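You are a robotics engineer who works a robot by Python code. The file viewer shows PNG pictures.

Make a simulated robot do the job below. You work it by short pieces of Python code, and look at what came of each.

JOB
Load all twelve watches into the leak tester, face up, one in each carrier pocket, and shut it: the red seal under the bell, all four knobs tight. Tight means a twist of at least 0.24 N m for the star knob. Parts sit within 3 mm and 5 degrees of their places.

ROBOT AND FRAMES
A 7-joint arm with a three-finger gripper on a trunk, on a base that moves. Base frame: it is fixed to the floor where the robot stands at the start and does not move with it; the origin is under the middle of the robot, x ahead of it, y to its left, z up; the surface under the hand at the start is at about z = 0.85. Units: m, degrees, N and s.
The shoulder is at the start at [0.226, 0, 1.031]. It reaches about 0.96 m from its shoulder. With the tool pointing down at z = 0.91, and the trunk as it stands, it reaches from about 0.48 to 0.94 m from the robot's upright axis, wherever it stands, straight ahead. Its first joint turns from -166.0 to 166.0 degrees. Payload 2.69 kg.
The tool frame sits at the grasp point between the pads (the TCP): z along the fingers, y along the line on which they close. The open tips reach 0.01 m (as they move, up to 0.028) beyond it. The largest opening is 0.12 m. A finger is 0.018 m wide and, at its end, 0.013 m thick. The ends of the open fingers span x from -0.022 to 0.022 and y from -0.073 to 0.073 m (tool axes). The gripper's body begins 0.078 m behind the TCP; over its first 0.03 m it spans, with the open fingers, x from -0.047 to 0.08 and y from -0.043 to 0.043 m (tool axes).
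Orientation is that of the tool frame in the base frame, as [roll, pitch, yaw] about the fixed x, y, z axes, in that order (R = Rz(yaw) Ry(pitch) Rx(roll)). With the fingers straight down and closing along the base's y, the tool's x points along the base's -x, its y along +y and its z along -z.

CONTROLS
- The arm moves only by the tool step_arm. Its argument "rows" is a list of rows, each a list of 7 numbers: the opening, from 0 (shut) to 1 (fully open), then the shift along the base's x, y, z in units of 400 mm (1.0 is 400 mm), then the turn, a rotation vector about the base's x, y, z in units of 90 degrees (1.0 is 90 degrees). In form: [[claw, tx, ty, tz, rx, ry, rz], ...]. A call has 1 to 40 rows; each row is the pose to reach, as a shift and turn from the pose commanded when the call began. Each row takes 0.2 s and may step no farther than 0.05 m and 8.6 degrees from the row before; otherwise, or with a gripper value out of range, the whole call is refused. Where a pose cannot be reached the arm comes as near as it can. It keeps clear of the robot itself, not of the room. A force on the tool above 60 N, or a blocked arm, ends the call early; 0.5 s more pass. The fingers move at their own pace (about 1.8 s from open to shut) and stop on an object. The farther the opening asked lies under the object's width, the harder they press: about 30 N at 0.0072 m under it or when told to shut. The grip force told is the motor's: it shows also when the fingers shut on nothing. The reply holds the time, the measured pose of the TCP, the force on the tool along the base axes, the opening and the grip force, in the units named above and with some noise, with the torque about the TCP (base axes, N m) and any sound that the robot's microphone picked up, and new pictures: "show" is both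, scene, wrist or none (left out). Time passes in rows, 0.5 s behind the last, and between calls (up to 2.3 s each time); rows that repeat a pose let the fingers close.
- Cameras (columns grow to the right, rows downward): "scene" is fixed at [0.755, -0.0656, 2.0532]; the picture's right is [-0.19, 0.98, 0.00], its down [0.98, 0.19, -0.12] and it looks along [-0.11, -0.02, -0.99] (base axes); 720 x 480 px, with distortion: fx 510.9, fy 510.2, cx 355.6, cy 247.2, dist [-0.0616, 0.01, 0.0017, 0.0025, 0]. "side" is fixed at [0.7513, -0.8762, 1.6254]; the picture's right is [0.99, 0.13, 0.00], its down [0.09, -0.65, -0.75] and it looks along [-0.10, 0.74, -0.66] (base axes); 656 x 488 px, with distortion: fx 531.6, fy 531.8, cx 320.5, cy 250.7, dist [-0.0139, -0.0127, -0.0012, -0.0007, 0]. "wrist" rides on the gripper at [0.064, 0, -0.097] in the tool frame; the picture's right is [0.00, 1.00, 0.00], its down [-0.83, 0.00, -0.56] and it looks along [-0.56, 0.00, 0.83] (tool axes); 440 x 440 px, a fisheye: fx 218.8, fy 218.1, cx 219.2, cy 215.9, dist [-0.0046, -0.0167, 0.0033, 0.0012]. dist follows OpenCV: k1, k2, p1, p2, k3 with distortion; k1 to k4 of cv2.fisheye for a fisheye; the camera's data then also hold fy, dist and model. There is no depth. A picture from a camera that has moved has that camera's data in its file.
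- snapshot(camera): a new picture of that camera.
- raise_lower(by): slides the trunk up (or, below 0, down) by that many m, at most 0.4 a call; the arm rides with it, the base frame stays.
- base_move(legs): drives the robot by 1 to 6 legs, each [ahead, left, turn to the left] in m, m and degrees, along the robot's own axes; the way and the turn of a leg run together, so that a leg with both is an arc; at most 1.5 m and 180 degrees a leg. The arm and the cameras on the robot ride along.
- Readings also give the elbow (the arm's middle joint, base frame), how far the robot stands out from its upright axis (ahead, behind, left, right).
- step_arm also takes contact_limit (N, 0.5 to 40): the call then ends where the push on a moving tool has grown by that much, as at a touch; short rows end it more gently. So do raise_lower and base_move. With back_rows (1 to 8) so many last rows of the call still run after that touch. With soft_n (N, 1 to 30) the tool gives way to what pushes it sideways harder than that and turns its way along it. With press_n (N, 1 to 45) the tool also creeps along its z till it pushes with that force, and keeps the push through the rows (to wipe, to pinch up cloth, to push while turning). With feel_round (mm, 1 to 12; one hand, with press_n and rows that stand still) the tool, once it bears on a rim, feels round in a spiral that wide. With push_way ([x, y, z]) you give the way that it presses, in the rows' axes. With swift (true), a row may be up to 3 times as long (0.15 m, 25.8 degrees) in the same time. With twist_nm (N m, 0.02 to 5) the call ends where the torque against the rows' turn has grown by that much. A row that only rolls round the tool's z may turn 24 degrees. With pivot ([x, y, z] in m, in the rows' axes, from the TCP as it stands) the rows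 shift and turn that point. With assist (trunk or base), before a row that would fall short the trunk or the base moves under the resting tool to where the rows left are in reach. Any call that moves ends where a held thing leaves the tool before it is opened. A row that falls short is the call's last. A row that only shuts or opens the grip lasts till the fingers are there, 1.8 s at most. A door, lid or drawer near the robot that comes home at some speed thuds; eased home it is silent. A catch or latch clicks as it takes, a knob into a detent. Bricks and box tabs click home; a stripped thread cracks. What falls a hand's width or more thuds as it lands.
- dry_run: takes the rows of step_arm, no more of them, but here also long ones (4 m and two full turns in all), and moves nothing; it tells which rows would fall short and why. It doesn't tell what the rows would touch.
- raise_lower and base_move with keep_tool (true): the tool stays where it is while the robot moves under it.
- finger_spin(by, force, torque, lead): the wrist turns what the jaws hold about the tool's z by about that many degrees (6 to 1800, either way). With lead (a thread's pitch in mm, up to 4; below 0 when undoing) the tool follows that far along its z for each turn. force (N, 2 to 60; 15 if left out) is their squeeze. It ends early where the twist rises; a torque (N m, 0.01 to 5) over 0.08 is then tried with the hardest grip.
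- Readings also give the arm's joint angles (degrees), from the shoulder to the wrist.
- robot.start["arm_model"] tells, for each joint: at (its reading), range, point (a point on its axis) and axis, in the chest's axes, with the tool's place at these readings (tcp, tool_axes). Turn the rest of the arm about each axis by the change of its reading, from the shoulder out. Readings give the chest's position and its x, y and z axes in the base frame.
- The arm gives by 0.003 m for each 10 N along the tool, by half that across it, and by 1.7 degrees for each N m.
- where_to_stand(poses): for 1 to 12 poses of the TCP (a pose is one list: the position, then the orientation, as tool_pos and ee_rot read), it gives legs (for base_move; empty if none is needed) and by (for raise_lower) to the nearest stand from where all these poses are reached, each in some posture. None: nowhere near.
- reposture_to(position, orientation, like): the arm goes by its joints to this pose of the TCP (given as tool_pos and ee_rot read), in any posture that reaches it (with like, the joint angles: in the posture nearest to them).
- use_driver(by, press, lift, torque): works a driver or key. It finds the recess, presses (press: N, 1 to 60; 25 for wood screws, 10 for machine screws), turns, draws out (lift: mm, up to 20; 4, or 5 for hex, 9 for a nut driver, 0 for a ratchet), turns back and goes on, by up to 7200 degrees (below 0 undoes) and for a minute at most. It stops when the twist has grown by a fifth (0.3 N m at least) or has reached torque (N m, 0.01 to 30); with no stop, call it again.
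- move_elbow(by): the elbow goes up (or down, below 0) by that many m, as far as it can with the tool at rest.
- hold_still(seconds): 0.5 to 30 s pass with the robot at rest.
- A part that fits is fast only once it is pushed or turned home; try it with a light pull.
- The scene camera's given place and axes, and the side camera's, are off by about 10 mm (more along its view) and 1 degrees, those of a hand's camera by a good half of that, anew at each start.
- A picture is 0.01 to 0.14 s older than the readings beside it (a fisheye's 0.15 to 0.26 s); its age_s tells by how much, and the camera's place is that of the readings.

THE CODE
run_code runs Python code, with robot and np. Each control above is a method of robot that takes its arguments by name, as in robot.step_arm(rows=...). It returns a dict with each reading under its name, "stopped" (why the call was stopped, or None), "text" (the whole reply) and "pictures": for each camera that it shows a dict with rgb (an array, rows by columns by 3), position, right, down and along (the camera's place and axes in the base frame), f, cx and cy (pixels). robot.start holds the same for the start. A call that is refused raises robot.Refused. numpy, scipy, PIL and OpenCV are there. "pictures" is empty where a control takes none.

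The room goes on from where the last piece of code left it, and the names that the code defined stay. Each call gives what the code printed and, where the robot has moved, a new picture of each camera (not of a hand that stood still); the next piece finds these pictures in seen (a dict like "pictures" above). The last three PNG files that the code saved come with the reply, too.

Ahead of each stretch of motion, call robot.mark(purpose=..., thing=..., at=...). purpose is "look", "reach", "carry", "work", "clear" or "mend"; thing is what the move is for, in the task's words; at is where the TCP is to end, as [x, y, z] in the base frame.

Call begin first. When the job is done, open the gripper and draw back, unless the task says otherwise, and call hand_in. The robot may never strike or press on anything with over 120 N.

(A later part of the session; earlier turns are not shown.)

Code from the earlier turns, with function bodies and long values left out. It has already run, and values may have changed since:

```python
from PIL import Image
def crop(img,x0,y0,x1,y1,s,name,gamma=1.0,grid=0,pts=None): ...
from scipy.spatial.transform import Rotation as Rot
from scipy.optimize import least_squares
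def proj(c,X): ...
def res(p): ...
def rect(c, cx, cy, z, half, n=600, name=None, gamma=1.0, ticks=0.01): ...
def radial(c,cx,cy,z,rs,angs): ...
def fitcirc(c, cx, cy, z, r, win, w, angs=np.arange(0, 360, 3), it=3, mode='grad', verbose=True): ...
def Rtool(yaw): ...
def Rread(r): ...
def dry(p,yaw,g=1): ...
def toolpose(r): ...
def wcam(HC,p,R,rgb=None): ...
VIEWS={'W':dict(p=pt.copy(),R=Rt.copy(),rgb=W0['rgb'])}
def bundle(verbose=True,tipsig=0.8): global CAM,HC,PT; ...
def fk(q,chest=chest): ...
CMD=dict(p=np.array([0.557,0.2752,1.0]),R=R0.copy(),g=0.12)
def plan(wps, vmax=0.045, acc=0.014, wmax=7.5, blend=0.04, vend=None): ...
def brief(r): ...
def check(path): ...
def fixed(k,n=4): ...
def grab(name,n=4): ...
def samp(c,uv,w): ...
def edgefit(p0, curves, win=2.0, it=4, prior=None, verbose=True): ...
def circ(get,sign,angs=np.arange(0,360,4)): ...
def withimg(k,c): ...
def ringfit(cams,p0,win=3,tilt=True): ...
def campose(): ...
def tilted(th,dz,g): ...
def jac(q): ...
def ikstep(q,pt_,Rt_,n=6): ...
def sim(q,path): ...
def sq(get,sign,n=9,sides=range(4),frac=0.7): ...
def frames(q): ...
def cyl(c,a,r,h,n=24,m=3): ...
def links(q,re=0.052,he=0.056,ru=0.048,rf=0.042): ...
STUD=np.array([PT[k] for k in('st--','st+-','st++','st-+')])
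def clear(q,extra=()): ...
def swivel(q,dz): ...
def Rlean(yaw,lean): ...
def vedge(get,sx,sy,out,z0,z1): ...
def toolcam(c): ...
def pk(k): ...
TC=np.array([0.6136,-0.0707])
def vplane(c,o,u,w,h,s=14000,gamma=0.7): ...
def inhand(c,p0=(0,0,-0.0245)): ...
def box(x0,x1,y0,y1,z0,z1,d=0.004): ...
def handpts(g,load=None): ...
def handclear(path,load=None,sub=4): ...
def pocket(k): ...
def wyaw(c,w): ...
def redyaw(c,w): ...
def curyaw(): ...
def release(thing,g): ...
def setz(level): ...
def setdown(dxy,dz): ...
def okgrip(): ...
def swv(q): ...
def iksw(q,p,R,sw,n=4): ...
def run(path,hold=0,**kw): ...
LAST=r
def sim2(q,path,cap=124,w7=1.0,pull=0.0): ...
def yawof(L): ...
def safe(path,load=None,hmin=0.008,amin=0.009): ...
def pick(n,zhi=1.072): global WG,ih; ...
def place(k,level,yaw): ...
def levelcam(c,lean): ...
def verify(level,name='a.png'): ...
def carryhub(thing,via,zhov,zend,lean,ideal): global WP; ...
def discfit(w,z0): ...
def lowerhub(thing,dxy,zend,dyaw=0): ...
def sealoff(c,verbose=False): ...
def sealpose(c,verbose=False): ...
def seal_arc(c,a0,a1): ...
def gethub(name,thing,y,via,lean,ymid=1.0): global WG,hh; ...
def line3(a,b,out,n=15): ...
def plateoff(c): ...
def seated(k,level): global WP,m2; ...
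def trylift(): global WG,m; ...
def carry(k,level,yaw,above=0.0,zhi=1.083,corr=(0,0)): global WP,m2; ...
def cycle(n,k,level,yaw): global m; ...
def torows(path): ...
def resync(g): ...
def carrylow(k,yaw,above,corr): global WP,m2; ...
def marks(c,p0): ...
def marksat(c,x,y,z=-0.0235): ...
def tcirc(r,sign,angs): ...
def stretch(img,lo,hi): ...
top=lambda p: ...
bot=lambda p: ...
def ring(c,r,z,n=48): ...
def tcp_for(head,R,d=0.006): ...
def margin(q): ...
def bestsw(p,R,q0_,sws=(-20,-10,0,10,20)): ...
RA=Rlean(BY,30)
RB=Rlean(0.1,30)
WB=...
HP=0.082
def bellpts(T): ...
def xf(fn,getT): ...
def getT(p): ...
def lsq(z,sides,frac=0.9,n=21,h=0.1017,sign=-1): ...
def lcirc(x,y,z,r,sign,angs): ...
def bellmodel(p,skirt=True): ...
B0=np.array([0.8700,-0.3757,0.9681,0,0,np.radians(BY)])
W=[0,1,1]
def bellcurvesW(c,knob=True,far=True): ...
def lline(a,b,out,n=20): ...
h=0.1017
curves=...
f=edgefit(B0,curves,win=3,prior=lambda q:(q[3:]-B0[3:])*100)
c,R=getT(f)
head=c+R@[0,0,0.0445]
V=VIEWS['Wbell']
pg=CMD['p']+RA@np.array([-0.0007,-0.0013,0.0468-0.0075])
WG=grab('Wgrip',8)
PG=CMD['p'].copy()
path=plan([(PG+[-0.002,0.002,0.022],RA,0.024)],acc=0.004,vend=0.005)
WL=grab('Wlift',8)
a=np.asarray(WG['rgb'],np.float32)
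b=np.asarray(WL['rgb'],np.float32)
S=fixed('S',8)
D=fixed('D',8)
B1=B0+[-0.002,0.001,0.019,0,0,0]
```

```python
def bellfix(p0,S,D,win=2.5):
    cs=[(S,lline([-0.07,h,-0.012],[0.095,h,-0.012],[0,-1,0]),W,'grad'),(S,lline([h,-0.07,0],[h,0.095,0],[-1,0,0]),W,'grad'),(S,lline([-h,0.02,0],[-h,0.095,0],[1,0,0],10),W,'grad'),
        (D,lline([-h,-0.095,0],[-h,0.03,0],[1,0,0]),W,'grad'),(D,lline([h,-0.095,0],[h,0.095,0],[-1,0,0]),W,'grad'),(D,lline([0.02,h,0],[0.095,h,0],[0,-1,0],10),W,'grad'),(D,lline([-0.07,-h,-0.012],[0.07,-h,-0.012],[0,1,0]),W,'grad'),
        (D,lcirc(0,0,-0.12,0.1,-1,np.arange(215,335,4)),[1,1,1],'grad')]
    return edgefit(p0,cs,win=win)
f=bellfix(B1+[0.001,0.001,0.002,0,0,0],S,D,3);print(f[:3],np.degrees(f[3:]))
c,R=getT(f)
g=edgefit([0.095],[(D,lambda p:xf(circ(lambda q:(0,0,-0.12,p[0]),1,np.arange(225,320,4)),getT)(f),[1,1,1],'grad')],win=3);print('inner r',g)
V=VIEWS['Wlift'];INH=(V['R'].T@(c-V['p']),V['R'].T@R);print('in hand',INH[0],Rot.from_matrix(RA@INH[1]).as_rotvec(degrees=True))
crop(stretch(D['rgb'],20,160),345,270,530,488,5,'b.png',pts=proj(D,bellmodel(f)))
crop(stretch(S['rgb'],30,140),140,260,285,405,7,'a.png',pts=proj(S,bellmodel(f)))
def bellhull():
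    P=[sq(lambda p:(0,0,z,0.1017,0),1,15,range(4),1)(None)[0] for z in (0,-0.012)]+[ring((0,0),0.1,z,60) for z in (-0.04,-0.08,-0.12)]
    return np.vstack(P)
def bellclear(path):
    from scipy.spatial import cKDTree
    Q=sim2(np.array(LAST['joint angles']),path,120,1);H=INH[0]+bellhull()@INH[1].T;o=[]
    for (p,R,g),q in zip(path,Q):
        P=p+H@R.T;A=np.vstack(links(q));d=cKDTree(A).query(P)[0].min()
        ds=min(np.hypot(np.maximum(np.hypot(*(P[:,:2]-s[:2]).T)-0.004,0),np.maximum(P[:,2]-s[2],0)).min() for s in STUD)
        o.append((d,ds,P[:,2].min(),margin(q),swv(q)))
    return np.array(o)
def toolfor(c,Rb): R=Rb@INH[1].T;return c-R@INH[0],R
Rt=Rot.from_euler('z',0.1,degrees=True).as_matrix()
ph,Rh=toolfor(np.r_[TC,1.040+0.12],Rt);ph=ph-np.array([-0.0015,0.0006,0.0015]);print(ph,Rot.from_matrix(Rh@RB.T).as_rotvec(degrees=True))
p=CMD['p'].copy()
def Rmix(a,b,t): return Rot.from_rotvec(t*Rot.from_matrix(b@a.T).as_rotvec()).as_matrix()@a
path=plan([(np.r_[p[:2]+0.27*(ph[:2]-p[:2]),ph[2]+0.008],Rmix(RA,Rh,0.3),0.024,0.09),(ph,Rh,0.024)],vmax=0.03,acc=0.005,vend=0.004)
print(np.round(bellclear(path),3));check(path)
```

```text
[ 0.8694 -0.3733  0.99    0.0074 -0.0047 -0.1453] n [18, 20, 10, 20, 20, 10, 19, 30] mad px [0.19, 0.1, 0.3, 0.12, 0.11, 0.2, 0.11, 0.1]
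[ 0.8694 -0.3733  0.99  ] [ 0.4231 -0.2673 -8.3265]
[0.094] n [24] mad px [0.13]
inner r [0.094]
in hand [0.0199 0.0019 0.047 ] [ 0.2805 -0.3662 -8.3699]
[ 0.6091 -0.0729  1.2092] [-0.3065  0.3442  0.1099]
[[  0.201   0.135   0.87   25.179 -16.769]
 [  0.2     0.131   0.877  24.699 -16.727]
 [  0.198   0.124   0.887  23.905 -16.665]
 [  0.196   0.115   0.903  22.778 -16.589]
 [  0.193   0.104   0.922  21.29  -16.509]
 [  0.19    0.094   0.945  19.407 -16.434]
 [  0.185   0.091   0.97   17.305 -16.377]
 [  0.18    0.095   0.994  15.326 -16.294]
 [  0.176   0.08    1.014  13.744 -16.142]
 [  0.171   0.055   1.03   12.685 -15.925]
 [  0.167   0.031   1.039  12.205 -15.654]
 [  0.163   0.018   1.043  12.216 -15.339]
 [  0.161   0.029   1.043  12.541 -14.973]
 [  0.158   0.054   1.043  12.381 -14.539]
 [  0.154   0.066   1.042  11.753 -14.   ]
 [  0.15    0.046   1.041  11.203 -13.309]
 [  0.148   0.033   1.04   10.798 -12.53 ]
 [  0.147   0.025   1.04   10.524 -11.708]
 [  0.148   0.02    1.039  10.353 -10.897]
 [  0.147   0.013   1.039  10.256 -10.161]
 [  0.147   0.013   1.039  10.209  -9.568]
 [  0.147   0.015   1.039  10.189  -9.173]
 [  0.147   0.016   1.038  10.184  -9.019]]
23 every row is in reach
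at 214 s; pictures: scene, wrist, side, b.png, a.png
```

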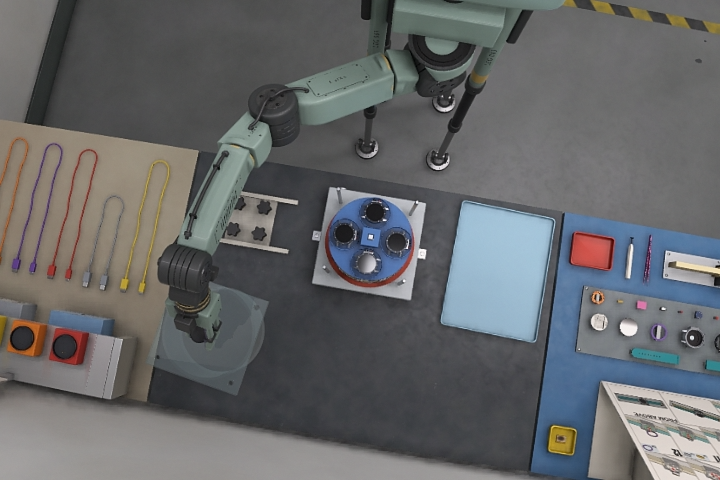

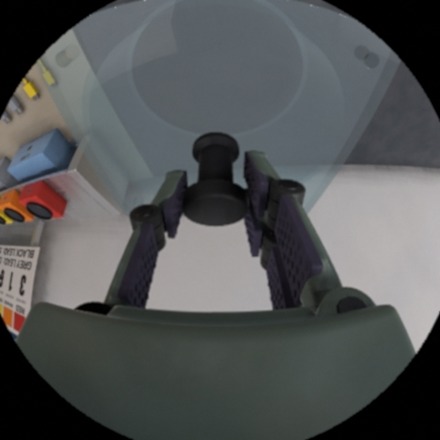

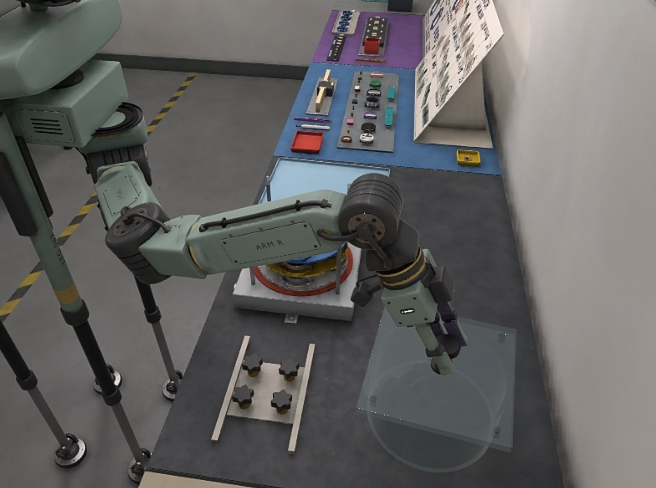

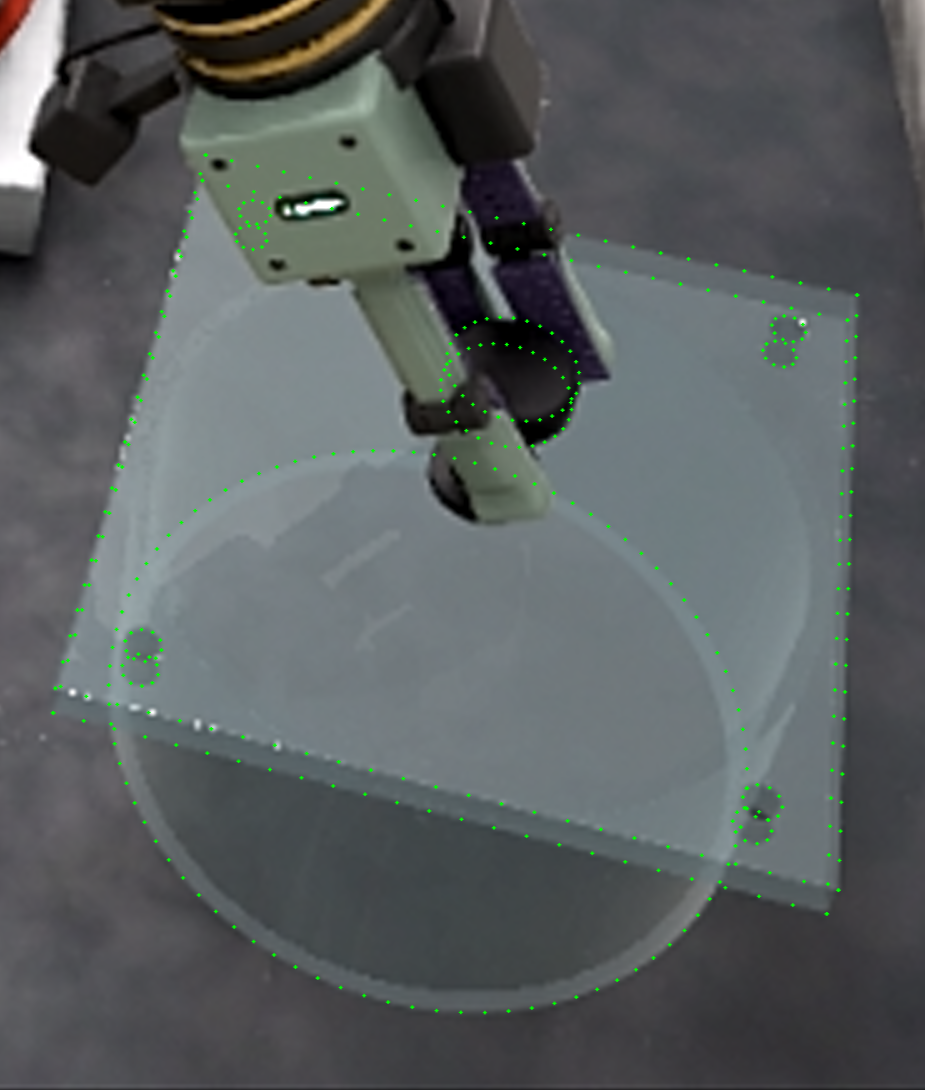

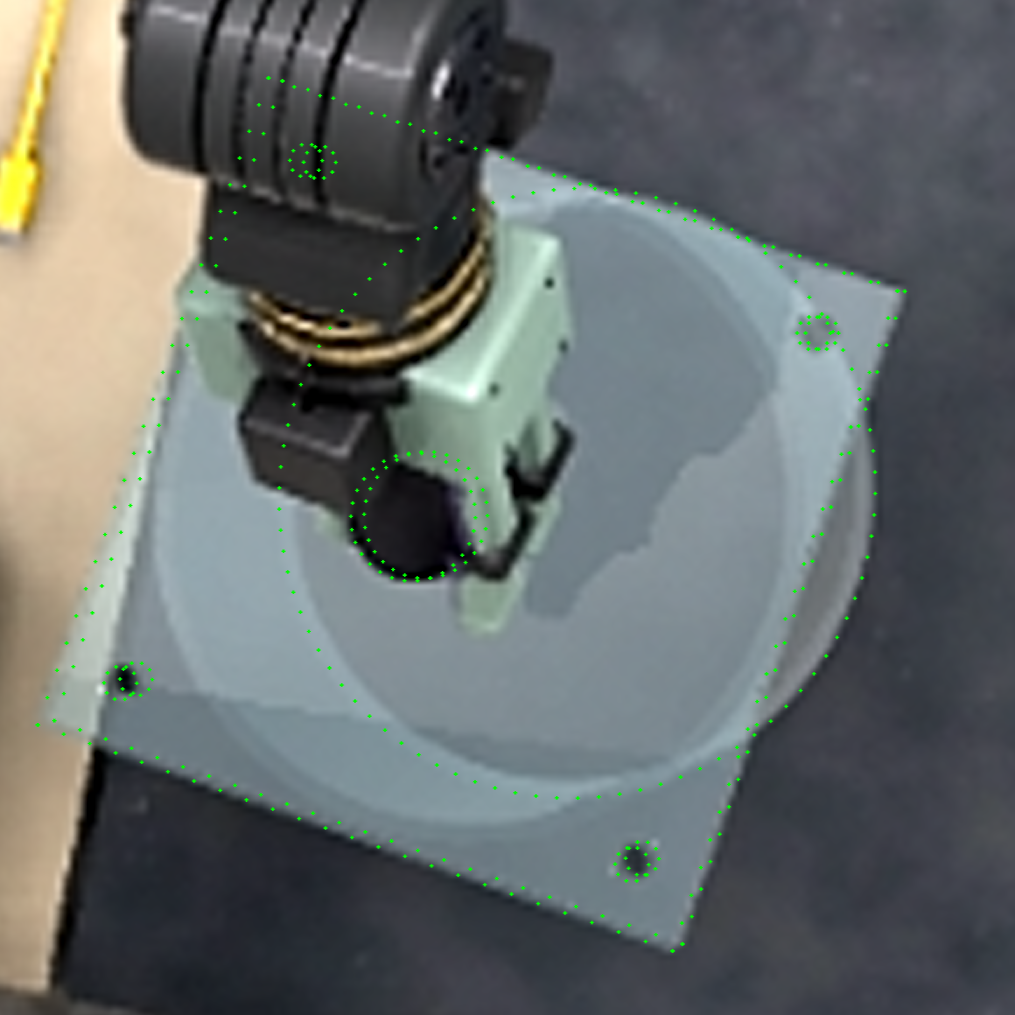

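```python
INH=(np.array([0.0215,0.0006,0.0467]),INH[1])
BIAS=np.array([-0.0015,0.0006,0.0015])
ph,Rh=toolfor(np.r_[TC,1.048+0.12],Rt);ph=ph-BIAS
pl=ph.copy();pl[2]-=0.053
p=CMD['p'].copy()
path=plan([(np.r_[p[:2]+0.27*(ph[:2]-p[:2]),ph[2]+0.004],Rmix(RA,Rh,0.3),0.024,0.09),(ph,Rh,0.024,0.018),(pl,Rh,0.024)],vmax=0.028,acc=0.005,vend=0.003)
o=bellclear(path);print(np.round(o[8:],3));ok=check(path) and o[:,1].min()>0.009
if ok:
    robot.mark(purpose='carry',thing='bell',at=[pl[0],pl[1],pl[2]-0.1035])
    run(path,hold=2)
    WH=grab('Whover',8);S=fixed('S',12);D=fixed('D',12)
    V=VIEWS['Whover'];B2=np.r_[V['p']+V['R']@INH[0],Rot.from_matrix(V['R']@INH[1]).as_rotvec()];print(B2)
    crop(D['rgb'],215,120,395,320,5,'a.png',pts=proj(D,bellmodel(B2)))
    crop(S['rgb'],295,165,445,315,6,'b.png',pts=proj(S,bellmodel(B2)))
    Image.fromarray(np.asarray(WH['rgb']).astype(np.uint8)).resize((1100,1100),Image.LANCZOS).save('c.png')
```

```text
[[  0.177   0.089   1.01   13.869 -16.23 ]
 [  0.173   0.067   1.027  12.621 -16.056]
 [  0.168   0.045   1.039  11.858 -15.827]
 [  0.164   0.027   1.046  11.556 -15.556]
 [  0.161   0.023   1.049  11.646 -15.247]
 [  0.158   0.036   1.049  11.925 -14.89 ]
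 [  0.156   0.059   1.048  11.914 -14.471]
 [  0.152   0.067   1.048  11.317 -13.956]
 [  0.148   0.05    1.048  10.785 -13.31 ]
 [  0.146   0.036   1.047  10.332 -12.489]
 [  0.145   0.028   1.047   9.998 -11.531]
 [  0.145   0.022   1.047   9.779 -10.485]
 [  0.144   0.019   1.044   9.798  -9.406]
 [  0.148   0.011   1.031  10.648  -8.874]
 [  0.151   0.01    1.018  11.517  -8.819]
 [  0.153   0.01    1.007  12.193  -8.778]
 [  0.155   0.01    1.     12.679  -8.746]
 [  0.156   0.01    0.995  12.978  -8.726]
 [  0.156   0.01    0.994  13.089  -8.718]]
27 every row is in reach
t=219.5 pos [0.6084, -0.0708, 1.1651] rot [-179.8, 29.6, -179.7] F [0.0, -0.3, -11.0] T [0.02, 0.06, 0.02] gap 0.0364 gf 29.8 elbow [0.3125, -0.3216, 1.1782] q [79.0, 109.7, -41.8, 117.2, 109.1, -100.6, 49.9] chest [0.1265, 0.0002, 1.0322]  
   | mean force: [-0.25, 0.21, -10.67]
   | joints allow a turn about the tool's z of: [30.0, -220.0]
   pose [ 0.607  -0.0711  1.167 ] minus cmd mm [-3.7  0.6  2.2] deg [ 0.02  0.03 -0.23] rows 29
   swivel -7.1 clear 0.233
Whover pose [ 0.607  -0.0711  1.167 ] minus read mm [-1.43 -0.29  1.85] minus cmd mm [-3.71  0.56  2.23] rot-cmd [ 0.02  0.03 -0.23]
[ 0.6114 -0.0707  1.1157  0.0003  0.0005 -0.0023]
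at 220 s; pictures: scene, wrist, side, a.png, b.png, c.png
```

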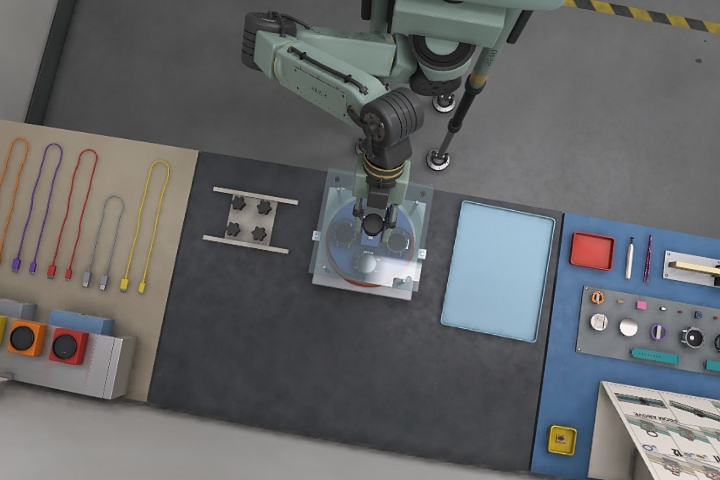

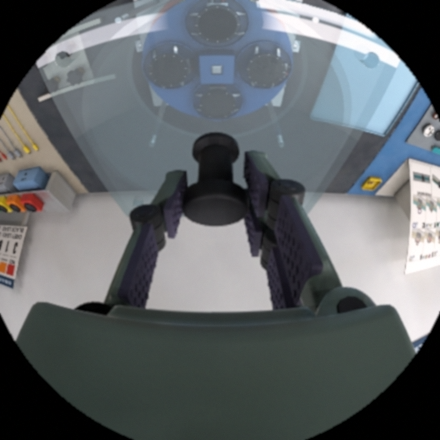

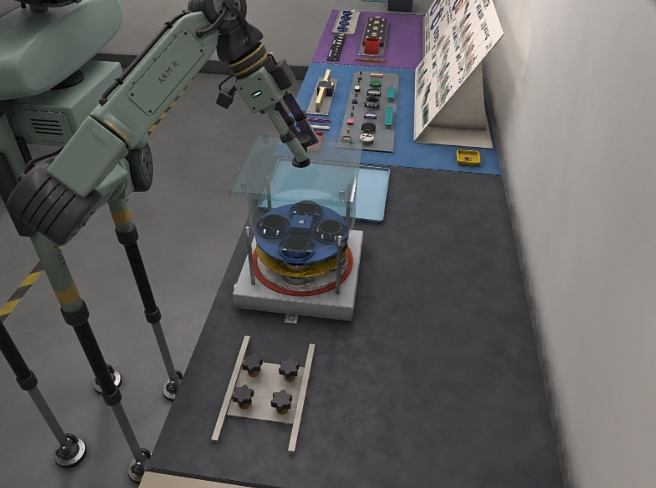

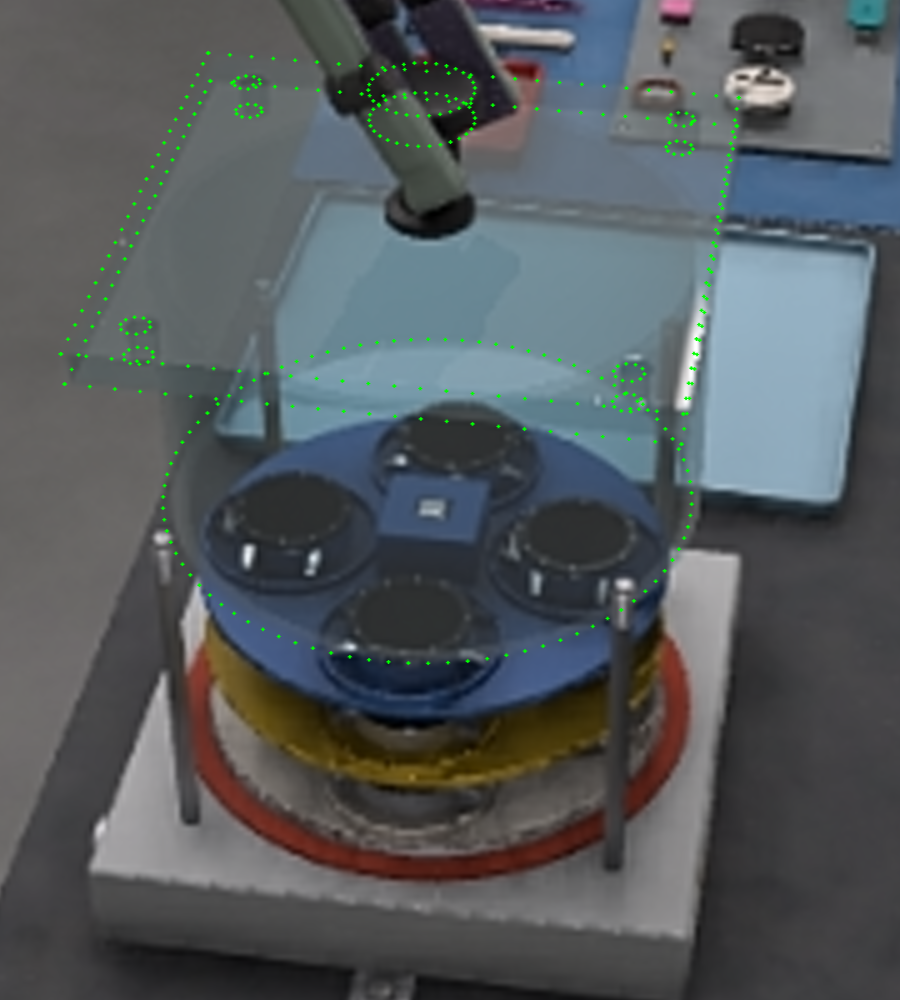

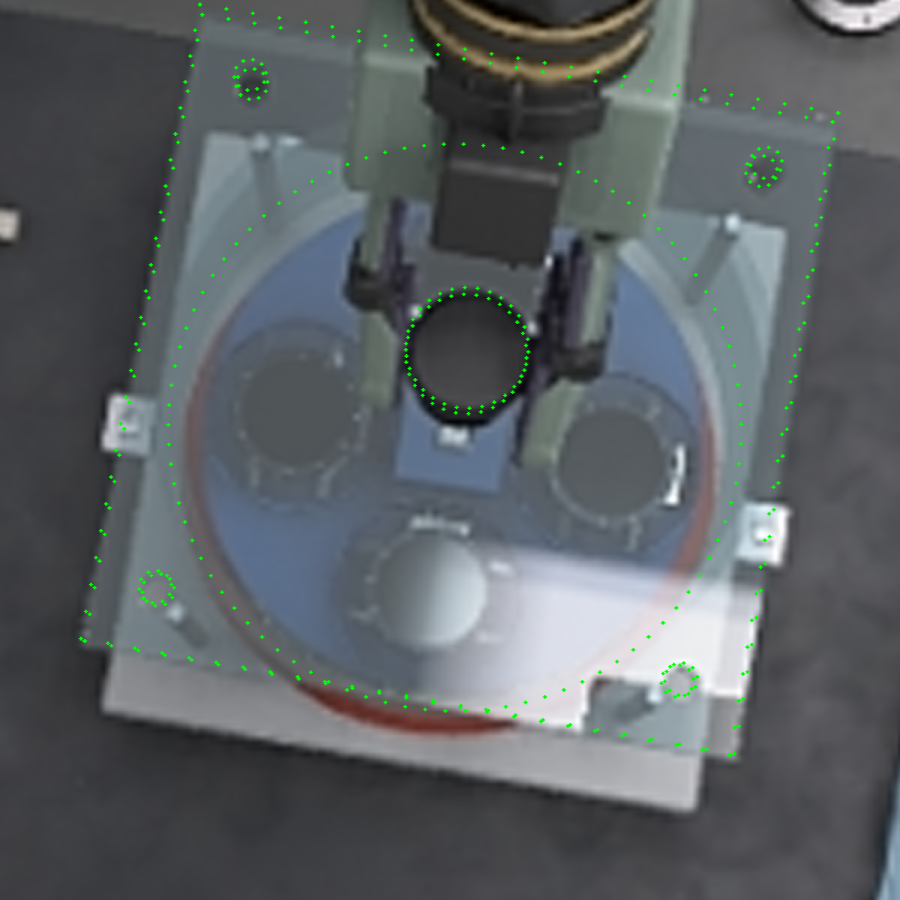

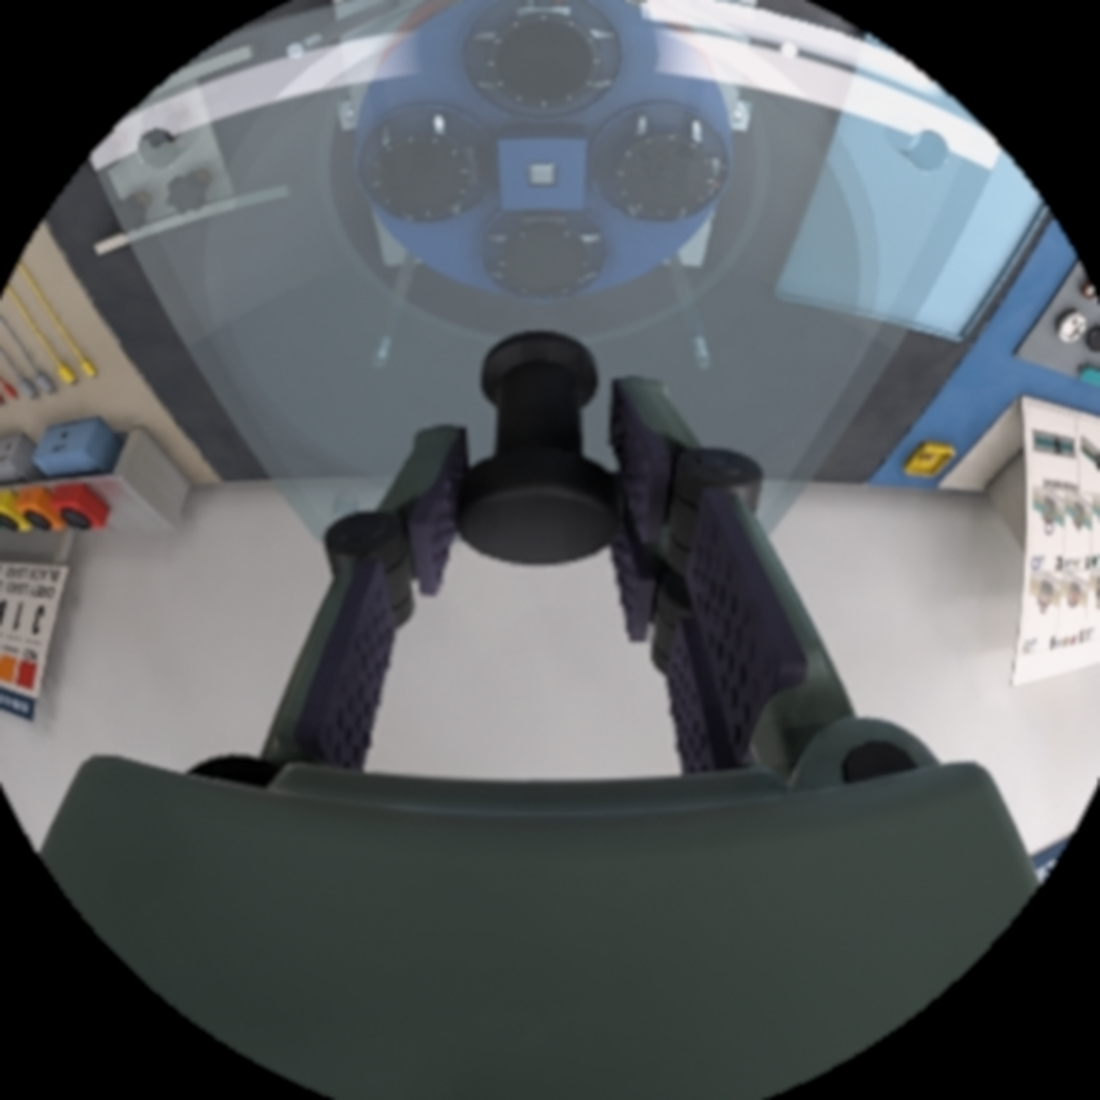

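```python
def bellfix2(p0,S,D,win=2.5,prior=None):
    G=[1,1,1]
    cs=[(S,lline([-0.07,-h,0],[-0.015,-h,0],[0,1,0],12),W,'grad'),(S,lline([0.02,-h,0],[0.095,-h,0],[0,1,0],14),W,'grad'),
        (S,lline([-0.08,h,0],[0.0,h,0],[0,-1,0],14),W,'grad'),(S,lline([0.065,h,0],[0.095,h,0],[0,-1,0],8),W,'grad'),
        (S,lline([h,0.035,0],[h,0.05,0],[-1,0,0],6),G,'grad'),(S,lline([h,-0.09,0],[h,-0.045,0],[1,0,0],10),[1,0,-0.3],'grad'),
        (S,lcirc(0,0,0.048,0.0182,1,np.r_[np.arange(-60,-20,6),np.arange(20,50,6),np.arange(140,220,8)]),G,'grad'),
        (D,lline([-h,-0.095,0],[-h,0.095,0],[1,0,0],30),[-0.5,1,1],'grad'),(D,lline([h,-0.095,0],[h,0.0,0],[1,0,0],14),G,'grad'),
        (D,lline([-0.095,-h,-0.012],[-0.065,-h,-0.012],[0,1,0],8),[-1,0.5,1],'grad'),(D,lline([-0.09,h,0],[-0.06,h,0],[0,-1,0],8),[-0.5,1,1],'grad'),
        (D,lcirc(0,0,0.0,0.0152,1,np.arange(190,360,10)),G,'grad')]
    return edgefit(p0,cs,win=win,prior=prior)
f=bellfix2(B2,S,D,2.5,prior=lambda q:(q[3:5]-B2[3:5])*300);print(np.round((f[:2]-TC)*1000,1),f[2],np.degrees(f[3:]))
dS=np.asarray(S['rgb'],np.float32);dD=np.asarray(D['rgb'],np.float32)
crop(stretch(dD,40,170),220,125,375,255,7,'a.png',pts=proj(D,bellmodel(f)))
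crop(stretch(dS,40,200),295,160,445,310,7,'b.png',pts=proj(S,bellmodel(f)))
P=np.vstack([bellmodel(B2)]+[ring(s,0.004,s[2],8) for s in STUD]+[sq(lambda p:(TC[0],TC[1],0.988,0.0205,0),1,6,range(4),1)(0)[0]])
crop(stretch(WH['rgb'],40,200),30,0,410,200,4,'c.png',pts=proj(WH,P))
```

```text
[ 0.6144 -0.0702  1.1157 -0.0052  0.0005 -0.0005] n [12, 11, 14, 8, 6, 10, 22, 5, 10, 8, 8, 17] mad px [0.17, 0.08, 0.13, 0.13, 0.79, 0.25, 1.15, 0.91, 0.5, 0.58, 0.21, 0.34]
[0.8 0.5] 1.115743292245107 [-0.3007  0.0275 -0.0303]
at 220 s; pictures: a.png, b.png, c.png
```

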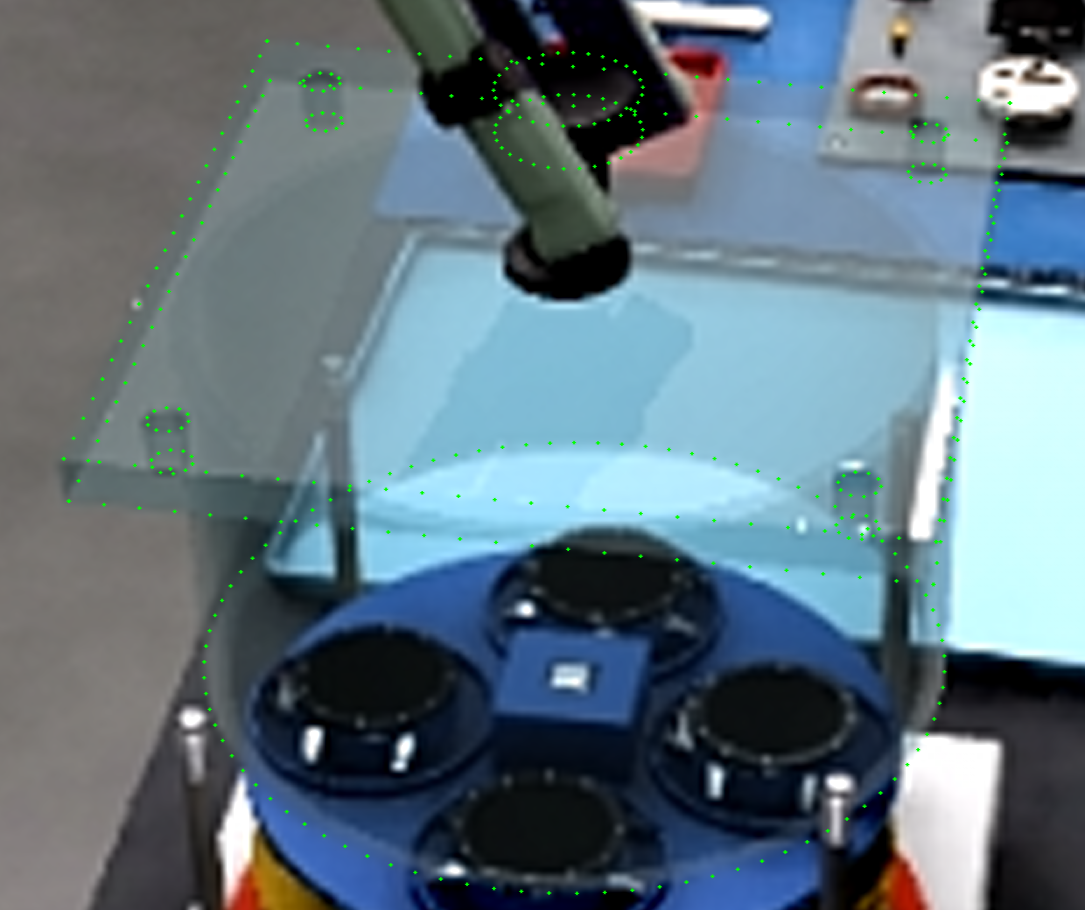

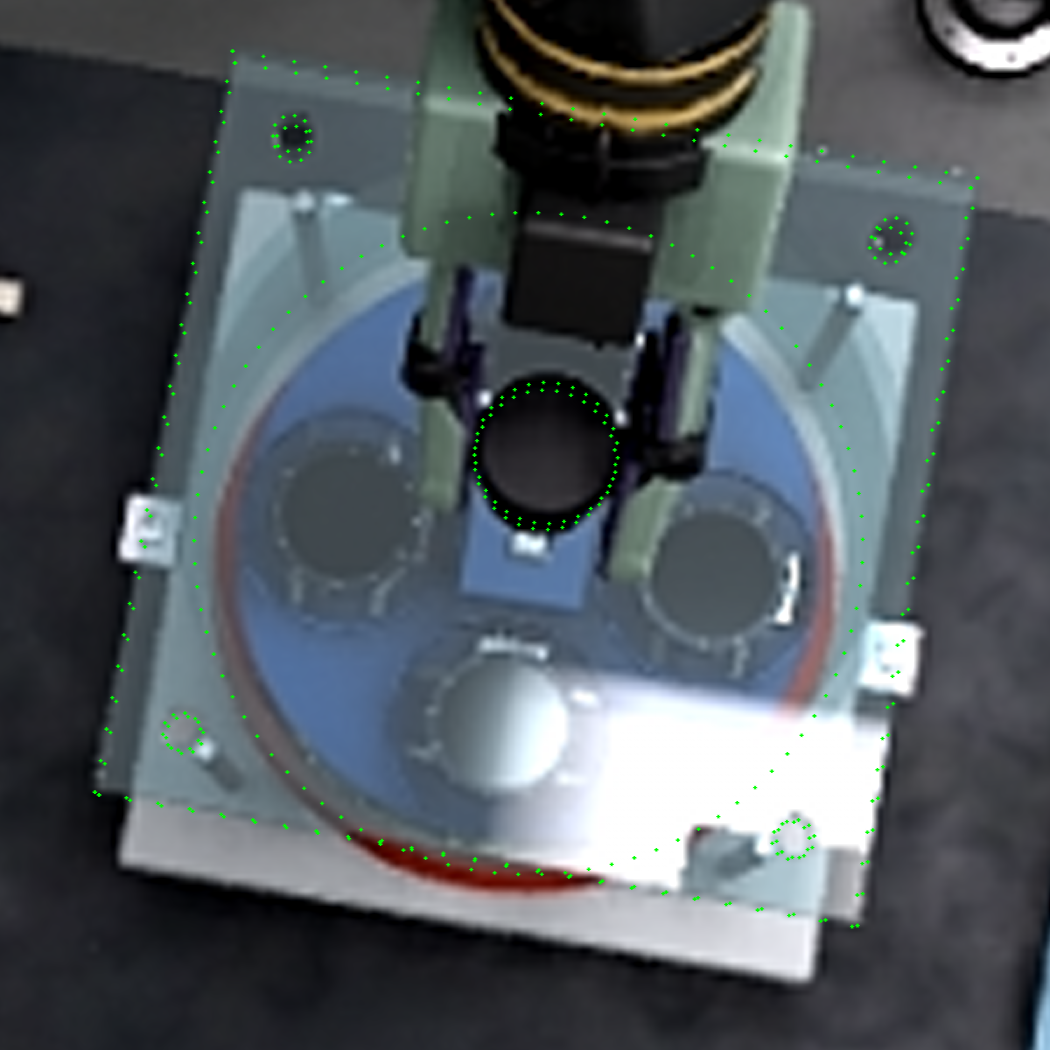

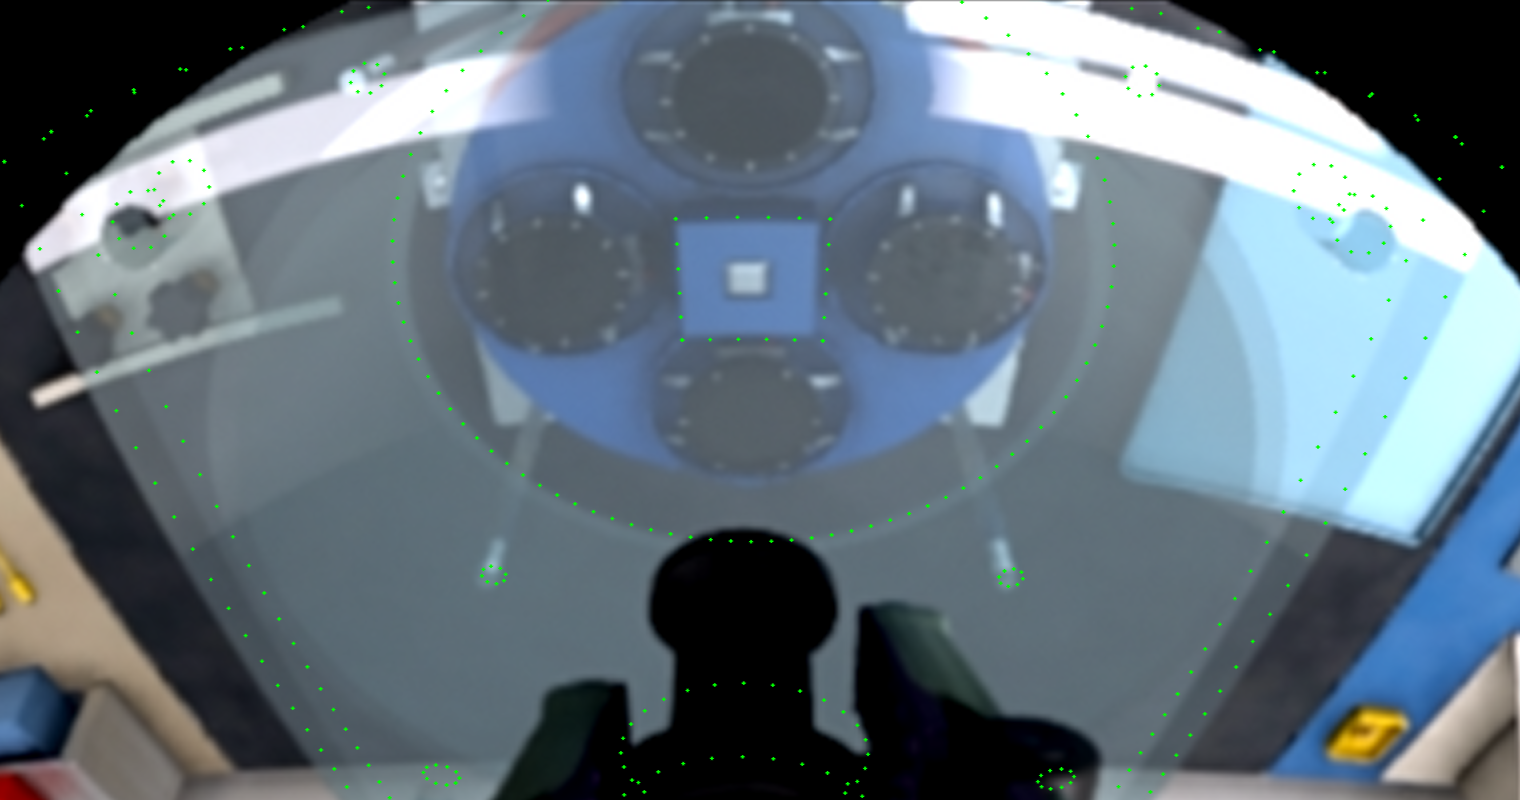

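```python
def tcam(c): return wcam(HC,np.zeros(3),RB,c['rgb'])   # frame: TCP origin, axes = base axes if the tool is at RB
def inhand(c,p0,dark=True):
    T=tcam(c);G=[1,1,1]
    cs=[(T,lline([-0.08,h,0],[-0.0,h,0],[0,-1,0]),W,'grad'),(T,lline([-0.08,h,-0.012],[-0.0,h,-0.012],[0,-1,0]),W,'grad'),
        (T,lline([-0.08,-h,0],[-0.02,-h,0],[0,1,0]),[-1,0,1],'grad'),(T,lline([0.06,h,0],[0.09,h,0],[0,1,0],8),[1,0,0],'grad'),
        (T,lcirc(-HP,HP,0,0.005,1,np.arange(0,360,15)),G,'grad'),(T,lcirc(-HP,HP,-0.012,0.005,1,np.arange(0,360,15)),G,'grad'),
        (T,lcirc(-HP,-HP,0,0.005,1,np.arange(0,360,15)),G,'grad'),
        (T,lcirc(0,0,-0.12,0.094,1,np.r_[np.arange(25,130,4),np.arange(230,335,4)]),G,'grad'),
        (T,lcirc(0,0,0.0,0.015,1,np.arange(110,250,10)),G,'grad'),(T,lcirc(0,0,0.0495,0.018,1,np.arange(-60,61,8)),G,'grad')]
    return edgefit(p0,cs,win=3,it=6)
p0=np.r_[RB@[0.0222,0,0.0452],0,0,0]
fi=inhand(WL,p0);print(np.round(fi[:3]*1000,1),np.degrees(fi[3:]))
im1=crop(stretch(WL['rgb'],50,140),30,0,410,240,4,'a.png',pts=proj(tcam(WL),np.vstack([bellmodel(fi),fi[:3]+ring((0,0),0.094,-0.12,60)@getT(fi)[1].T])))
crop(stretch(WH['rgb'],40,220),30,0,410,240,4,'b.png',pts=proj(tcam(WH),bellmodel(fi)))
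```

```text
[ 0.006   0.0004 -0.0476 -0.0008 -0.0105 -0.0054] n [20, 20, 20, 8, 24, 23, 23, 54, 14, 16] mad px [0.09, 0.29, 0.11, 0.11, 0.31, 0.63, 0.74, 0.18, 0.17, 0.35]
[  6.    0.4 -47.6] [-0.0445 -0.6015 -0.312 ]
at 220 s; pictures: a.png, b.png
```

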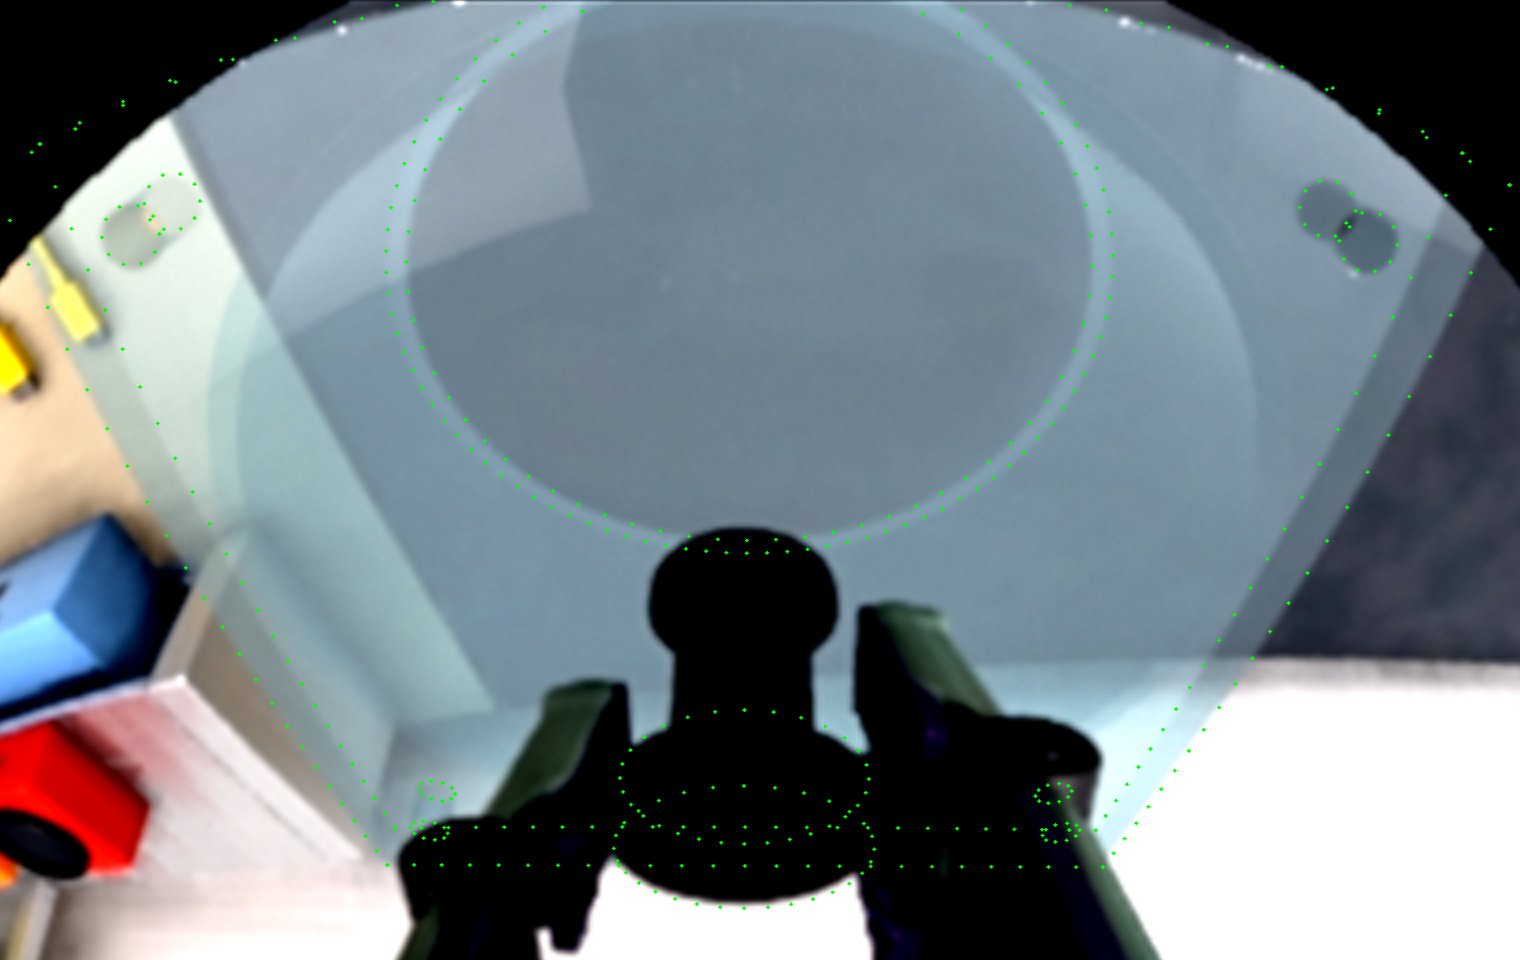

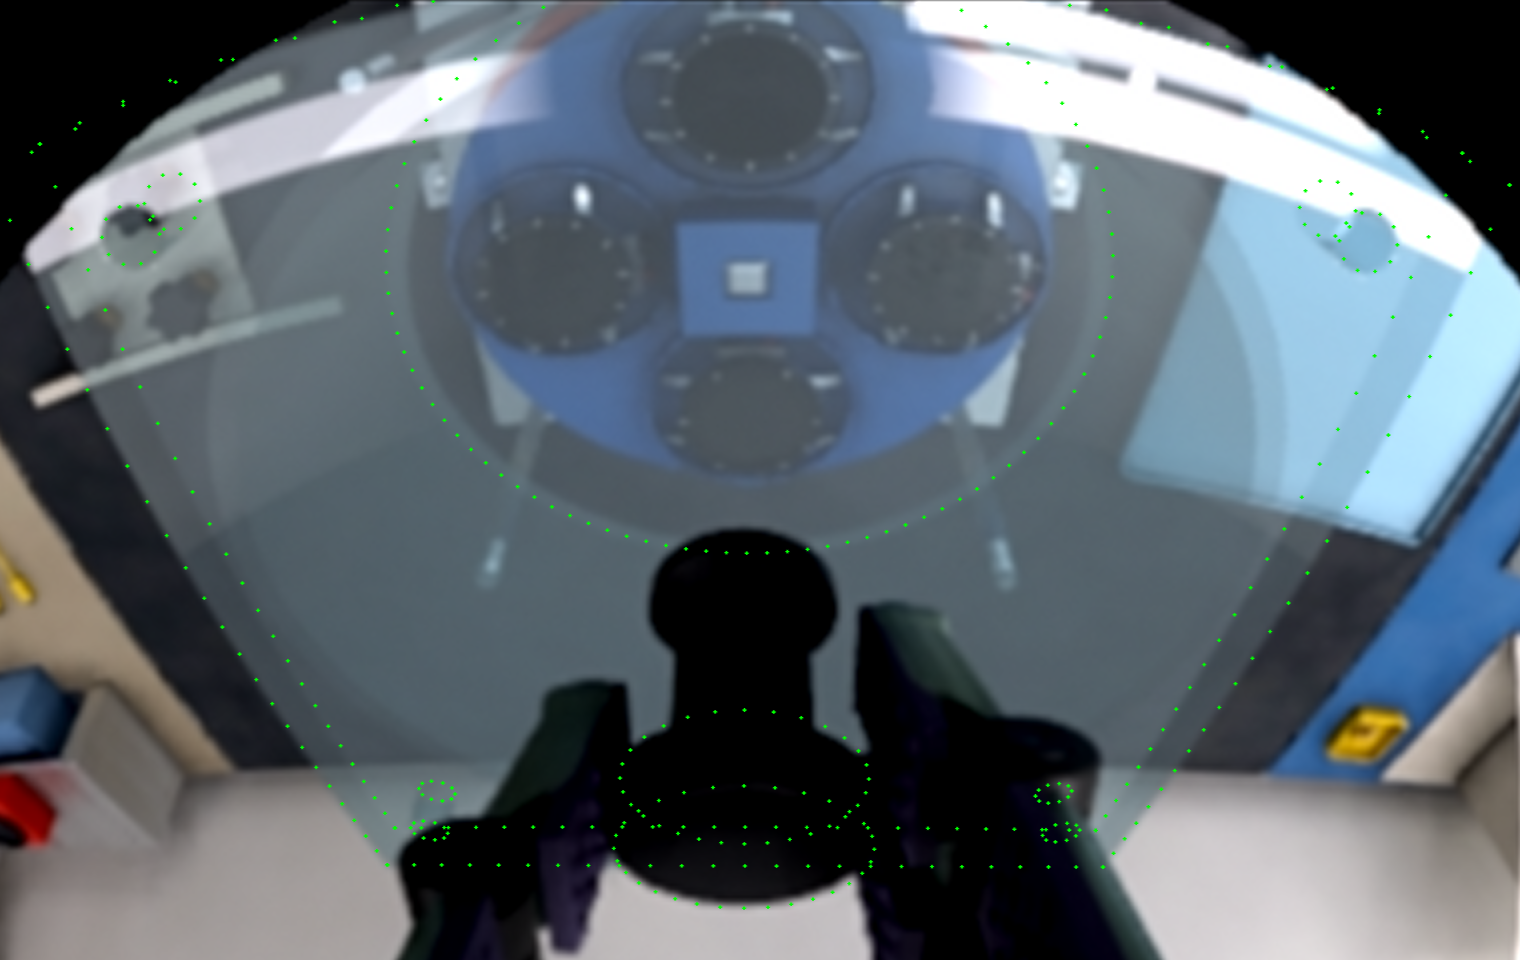

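```python
T=tcam(WH)
def cvw(X,Y,x0=30,y0=0,s=4): return np.array([x0+(X+0.5)/s-0.5,y0+(Y+0.5)/s-0.5])
SC=np.mean(np.array(STUD),0)[:2]
U=np.array([cvw(352,81),cvw(1143,79),cvw(487,579),cvw(1007,581),cvw(747,278),cvw(678,222),cvw(819,222),cvw(684,335),cvw(815,335)])
X=np.array([[-HP,-HP,1.026],[-HP,HP,1.026],[HP,-HP,1.026],[HP,HP,1.026],[0,0,0.988],[-0.02,-0.02,0.988],[-0.02,0.02,0.988],[0.02,-0.02,0.988],[0.02,0.02,0.988]])-[0,0,1.026]
def res(p):
    c,R=getT(p);return (proj(T,c+X@R.T)-U).ravel()
s=least_squares(res,[0.006,0,-0.14,0,0,0],x_scale=0.001,loss='soft_l1',f_scale=0.3);print(np.round(s.x[:3]*1000,1),np.degrees(s.x[3:]),np.round(s.fun,1))
ct,Rt_=getT(s.x);cb,Rb=getT(fi)
print('plate top centre in stud frame mm',np.round(Rt_.T@(cb-ct)*1000,1),'skirt bottom',np.round(Rt_.T@(cb+Rb@[0,0,-0.12]-ct)*1000,1),'rot',Rot.from_matrix(Rt_.T@Rb).as_rotvec(degrees=True))
print('fixed cams: plate - stud centre',np.round((f[:2]-SC)*1000,1),f[2]-1.026,np.degrees(f[3:]))
```

```text
[   6.5   -0.3 -138.2] [0.3301 0.016  0.1557] [-0.  -0.1 -0.1  0.1  0.2 -0.1 -0.1 -0.2  0.1  0.4 -1.7 -0.7  1.2 -0.7 -1.5  0.9  0.5  1. ]
plate top centre in stud frame mm [-0.5  1.2 90.6] skirt bottom [  0.8   0.4 -29.4] rot [-0.3754 -0.6184 -0.4659]
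fixed cams: plate - stud centre [1.4 0.2] 0.08974329224510691 [-0.3007  0.0275 -0.0303]
at 220 s; pictures: none, as the robot has not moved
```

```python
def shiftbell(d,rv,cb_off=np.array([0.006,0.0004,-0.0476])):
    dR=Rot.from_rotvec(rv,degrees=True).as_matrix();c=CMD['p']+cb_off
    return c+np.array(d)-dR@cb_off,dR@CMD['R']
p1,R1=shiftbell([-0.0002,-0.0005,-0.073],[0.3,0.3,0.2])
pm=p1.copy();pm[2]=CMD['p'][2]-0.012
path=plan([(pm,R1,0.024,0.004),(p1,R1,0.024)],vmax=0.02,acc=0.006,vend=0.003)
robot.mark(purpose='carry',thing='bell',at=[p1[0],p1[1],p1[2]-0.0315])
run(path,hold=2,contact_limit=5)
WH2=grab('Whover2',8);S=fixed('S',12);D=fixed('D',12)
B3=np.r_[SC,1.043,0,0,0]
crop(stretch(D['rgb'],20,190),220,160,375,300,7,'a.png')
crop(stretch(S['rgb'],30,230),300,170,440,310,7,'b.png')
crop(stretch(WH2['rgb'],30,220),30,0,410,240,4,'c.png')
```

```text
t=223.3 pos [0.6092, -0.0726, 1.0912] rot [179.9, 29.2, -179.6] F [-0.3, 1.1, -10.9] T [-0.01, 0.06, 0.01] gap 0.0364 gf 30.3 elbow [0.3027, -0.3386, 1.1396] q [81.2, 103.3, -47.4, 126.9, 104.3, -95.9, 52.4] chest [0.1266, 0.0003, 1.0326]  
   | mean force: [0.12, -0.38, -10.78]
   | joints allow a turn about the tool's z of: [90.0, -220.0]
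   pose [ 0.6086 -0.0716  1.0947] minus cmd mm [-2.1  0.8  2.9] deg [0.12 0.05 0.04] rows 11
   swivel -7.1 clear 0.200
Whover2 pose [ 0.6086 -0.0716  1.0947] minus read mm [-0.62  1.01  3.5 ] minus cmd mm [-2.15  0.82  2.95] rot-cmd [0.12 0.05 0.04]
at 223 s; pictures: scene, wrist, side, a.png, b.png, c.png
```

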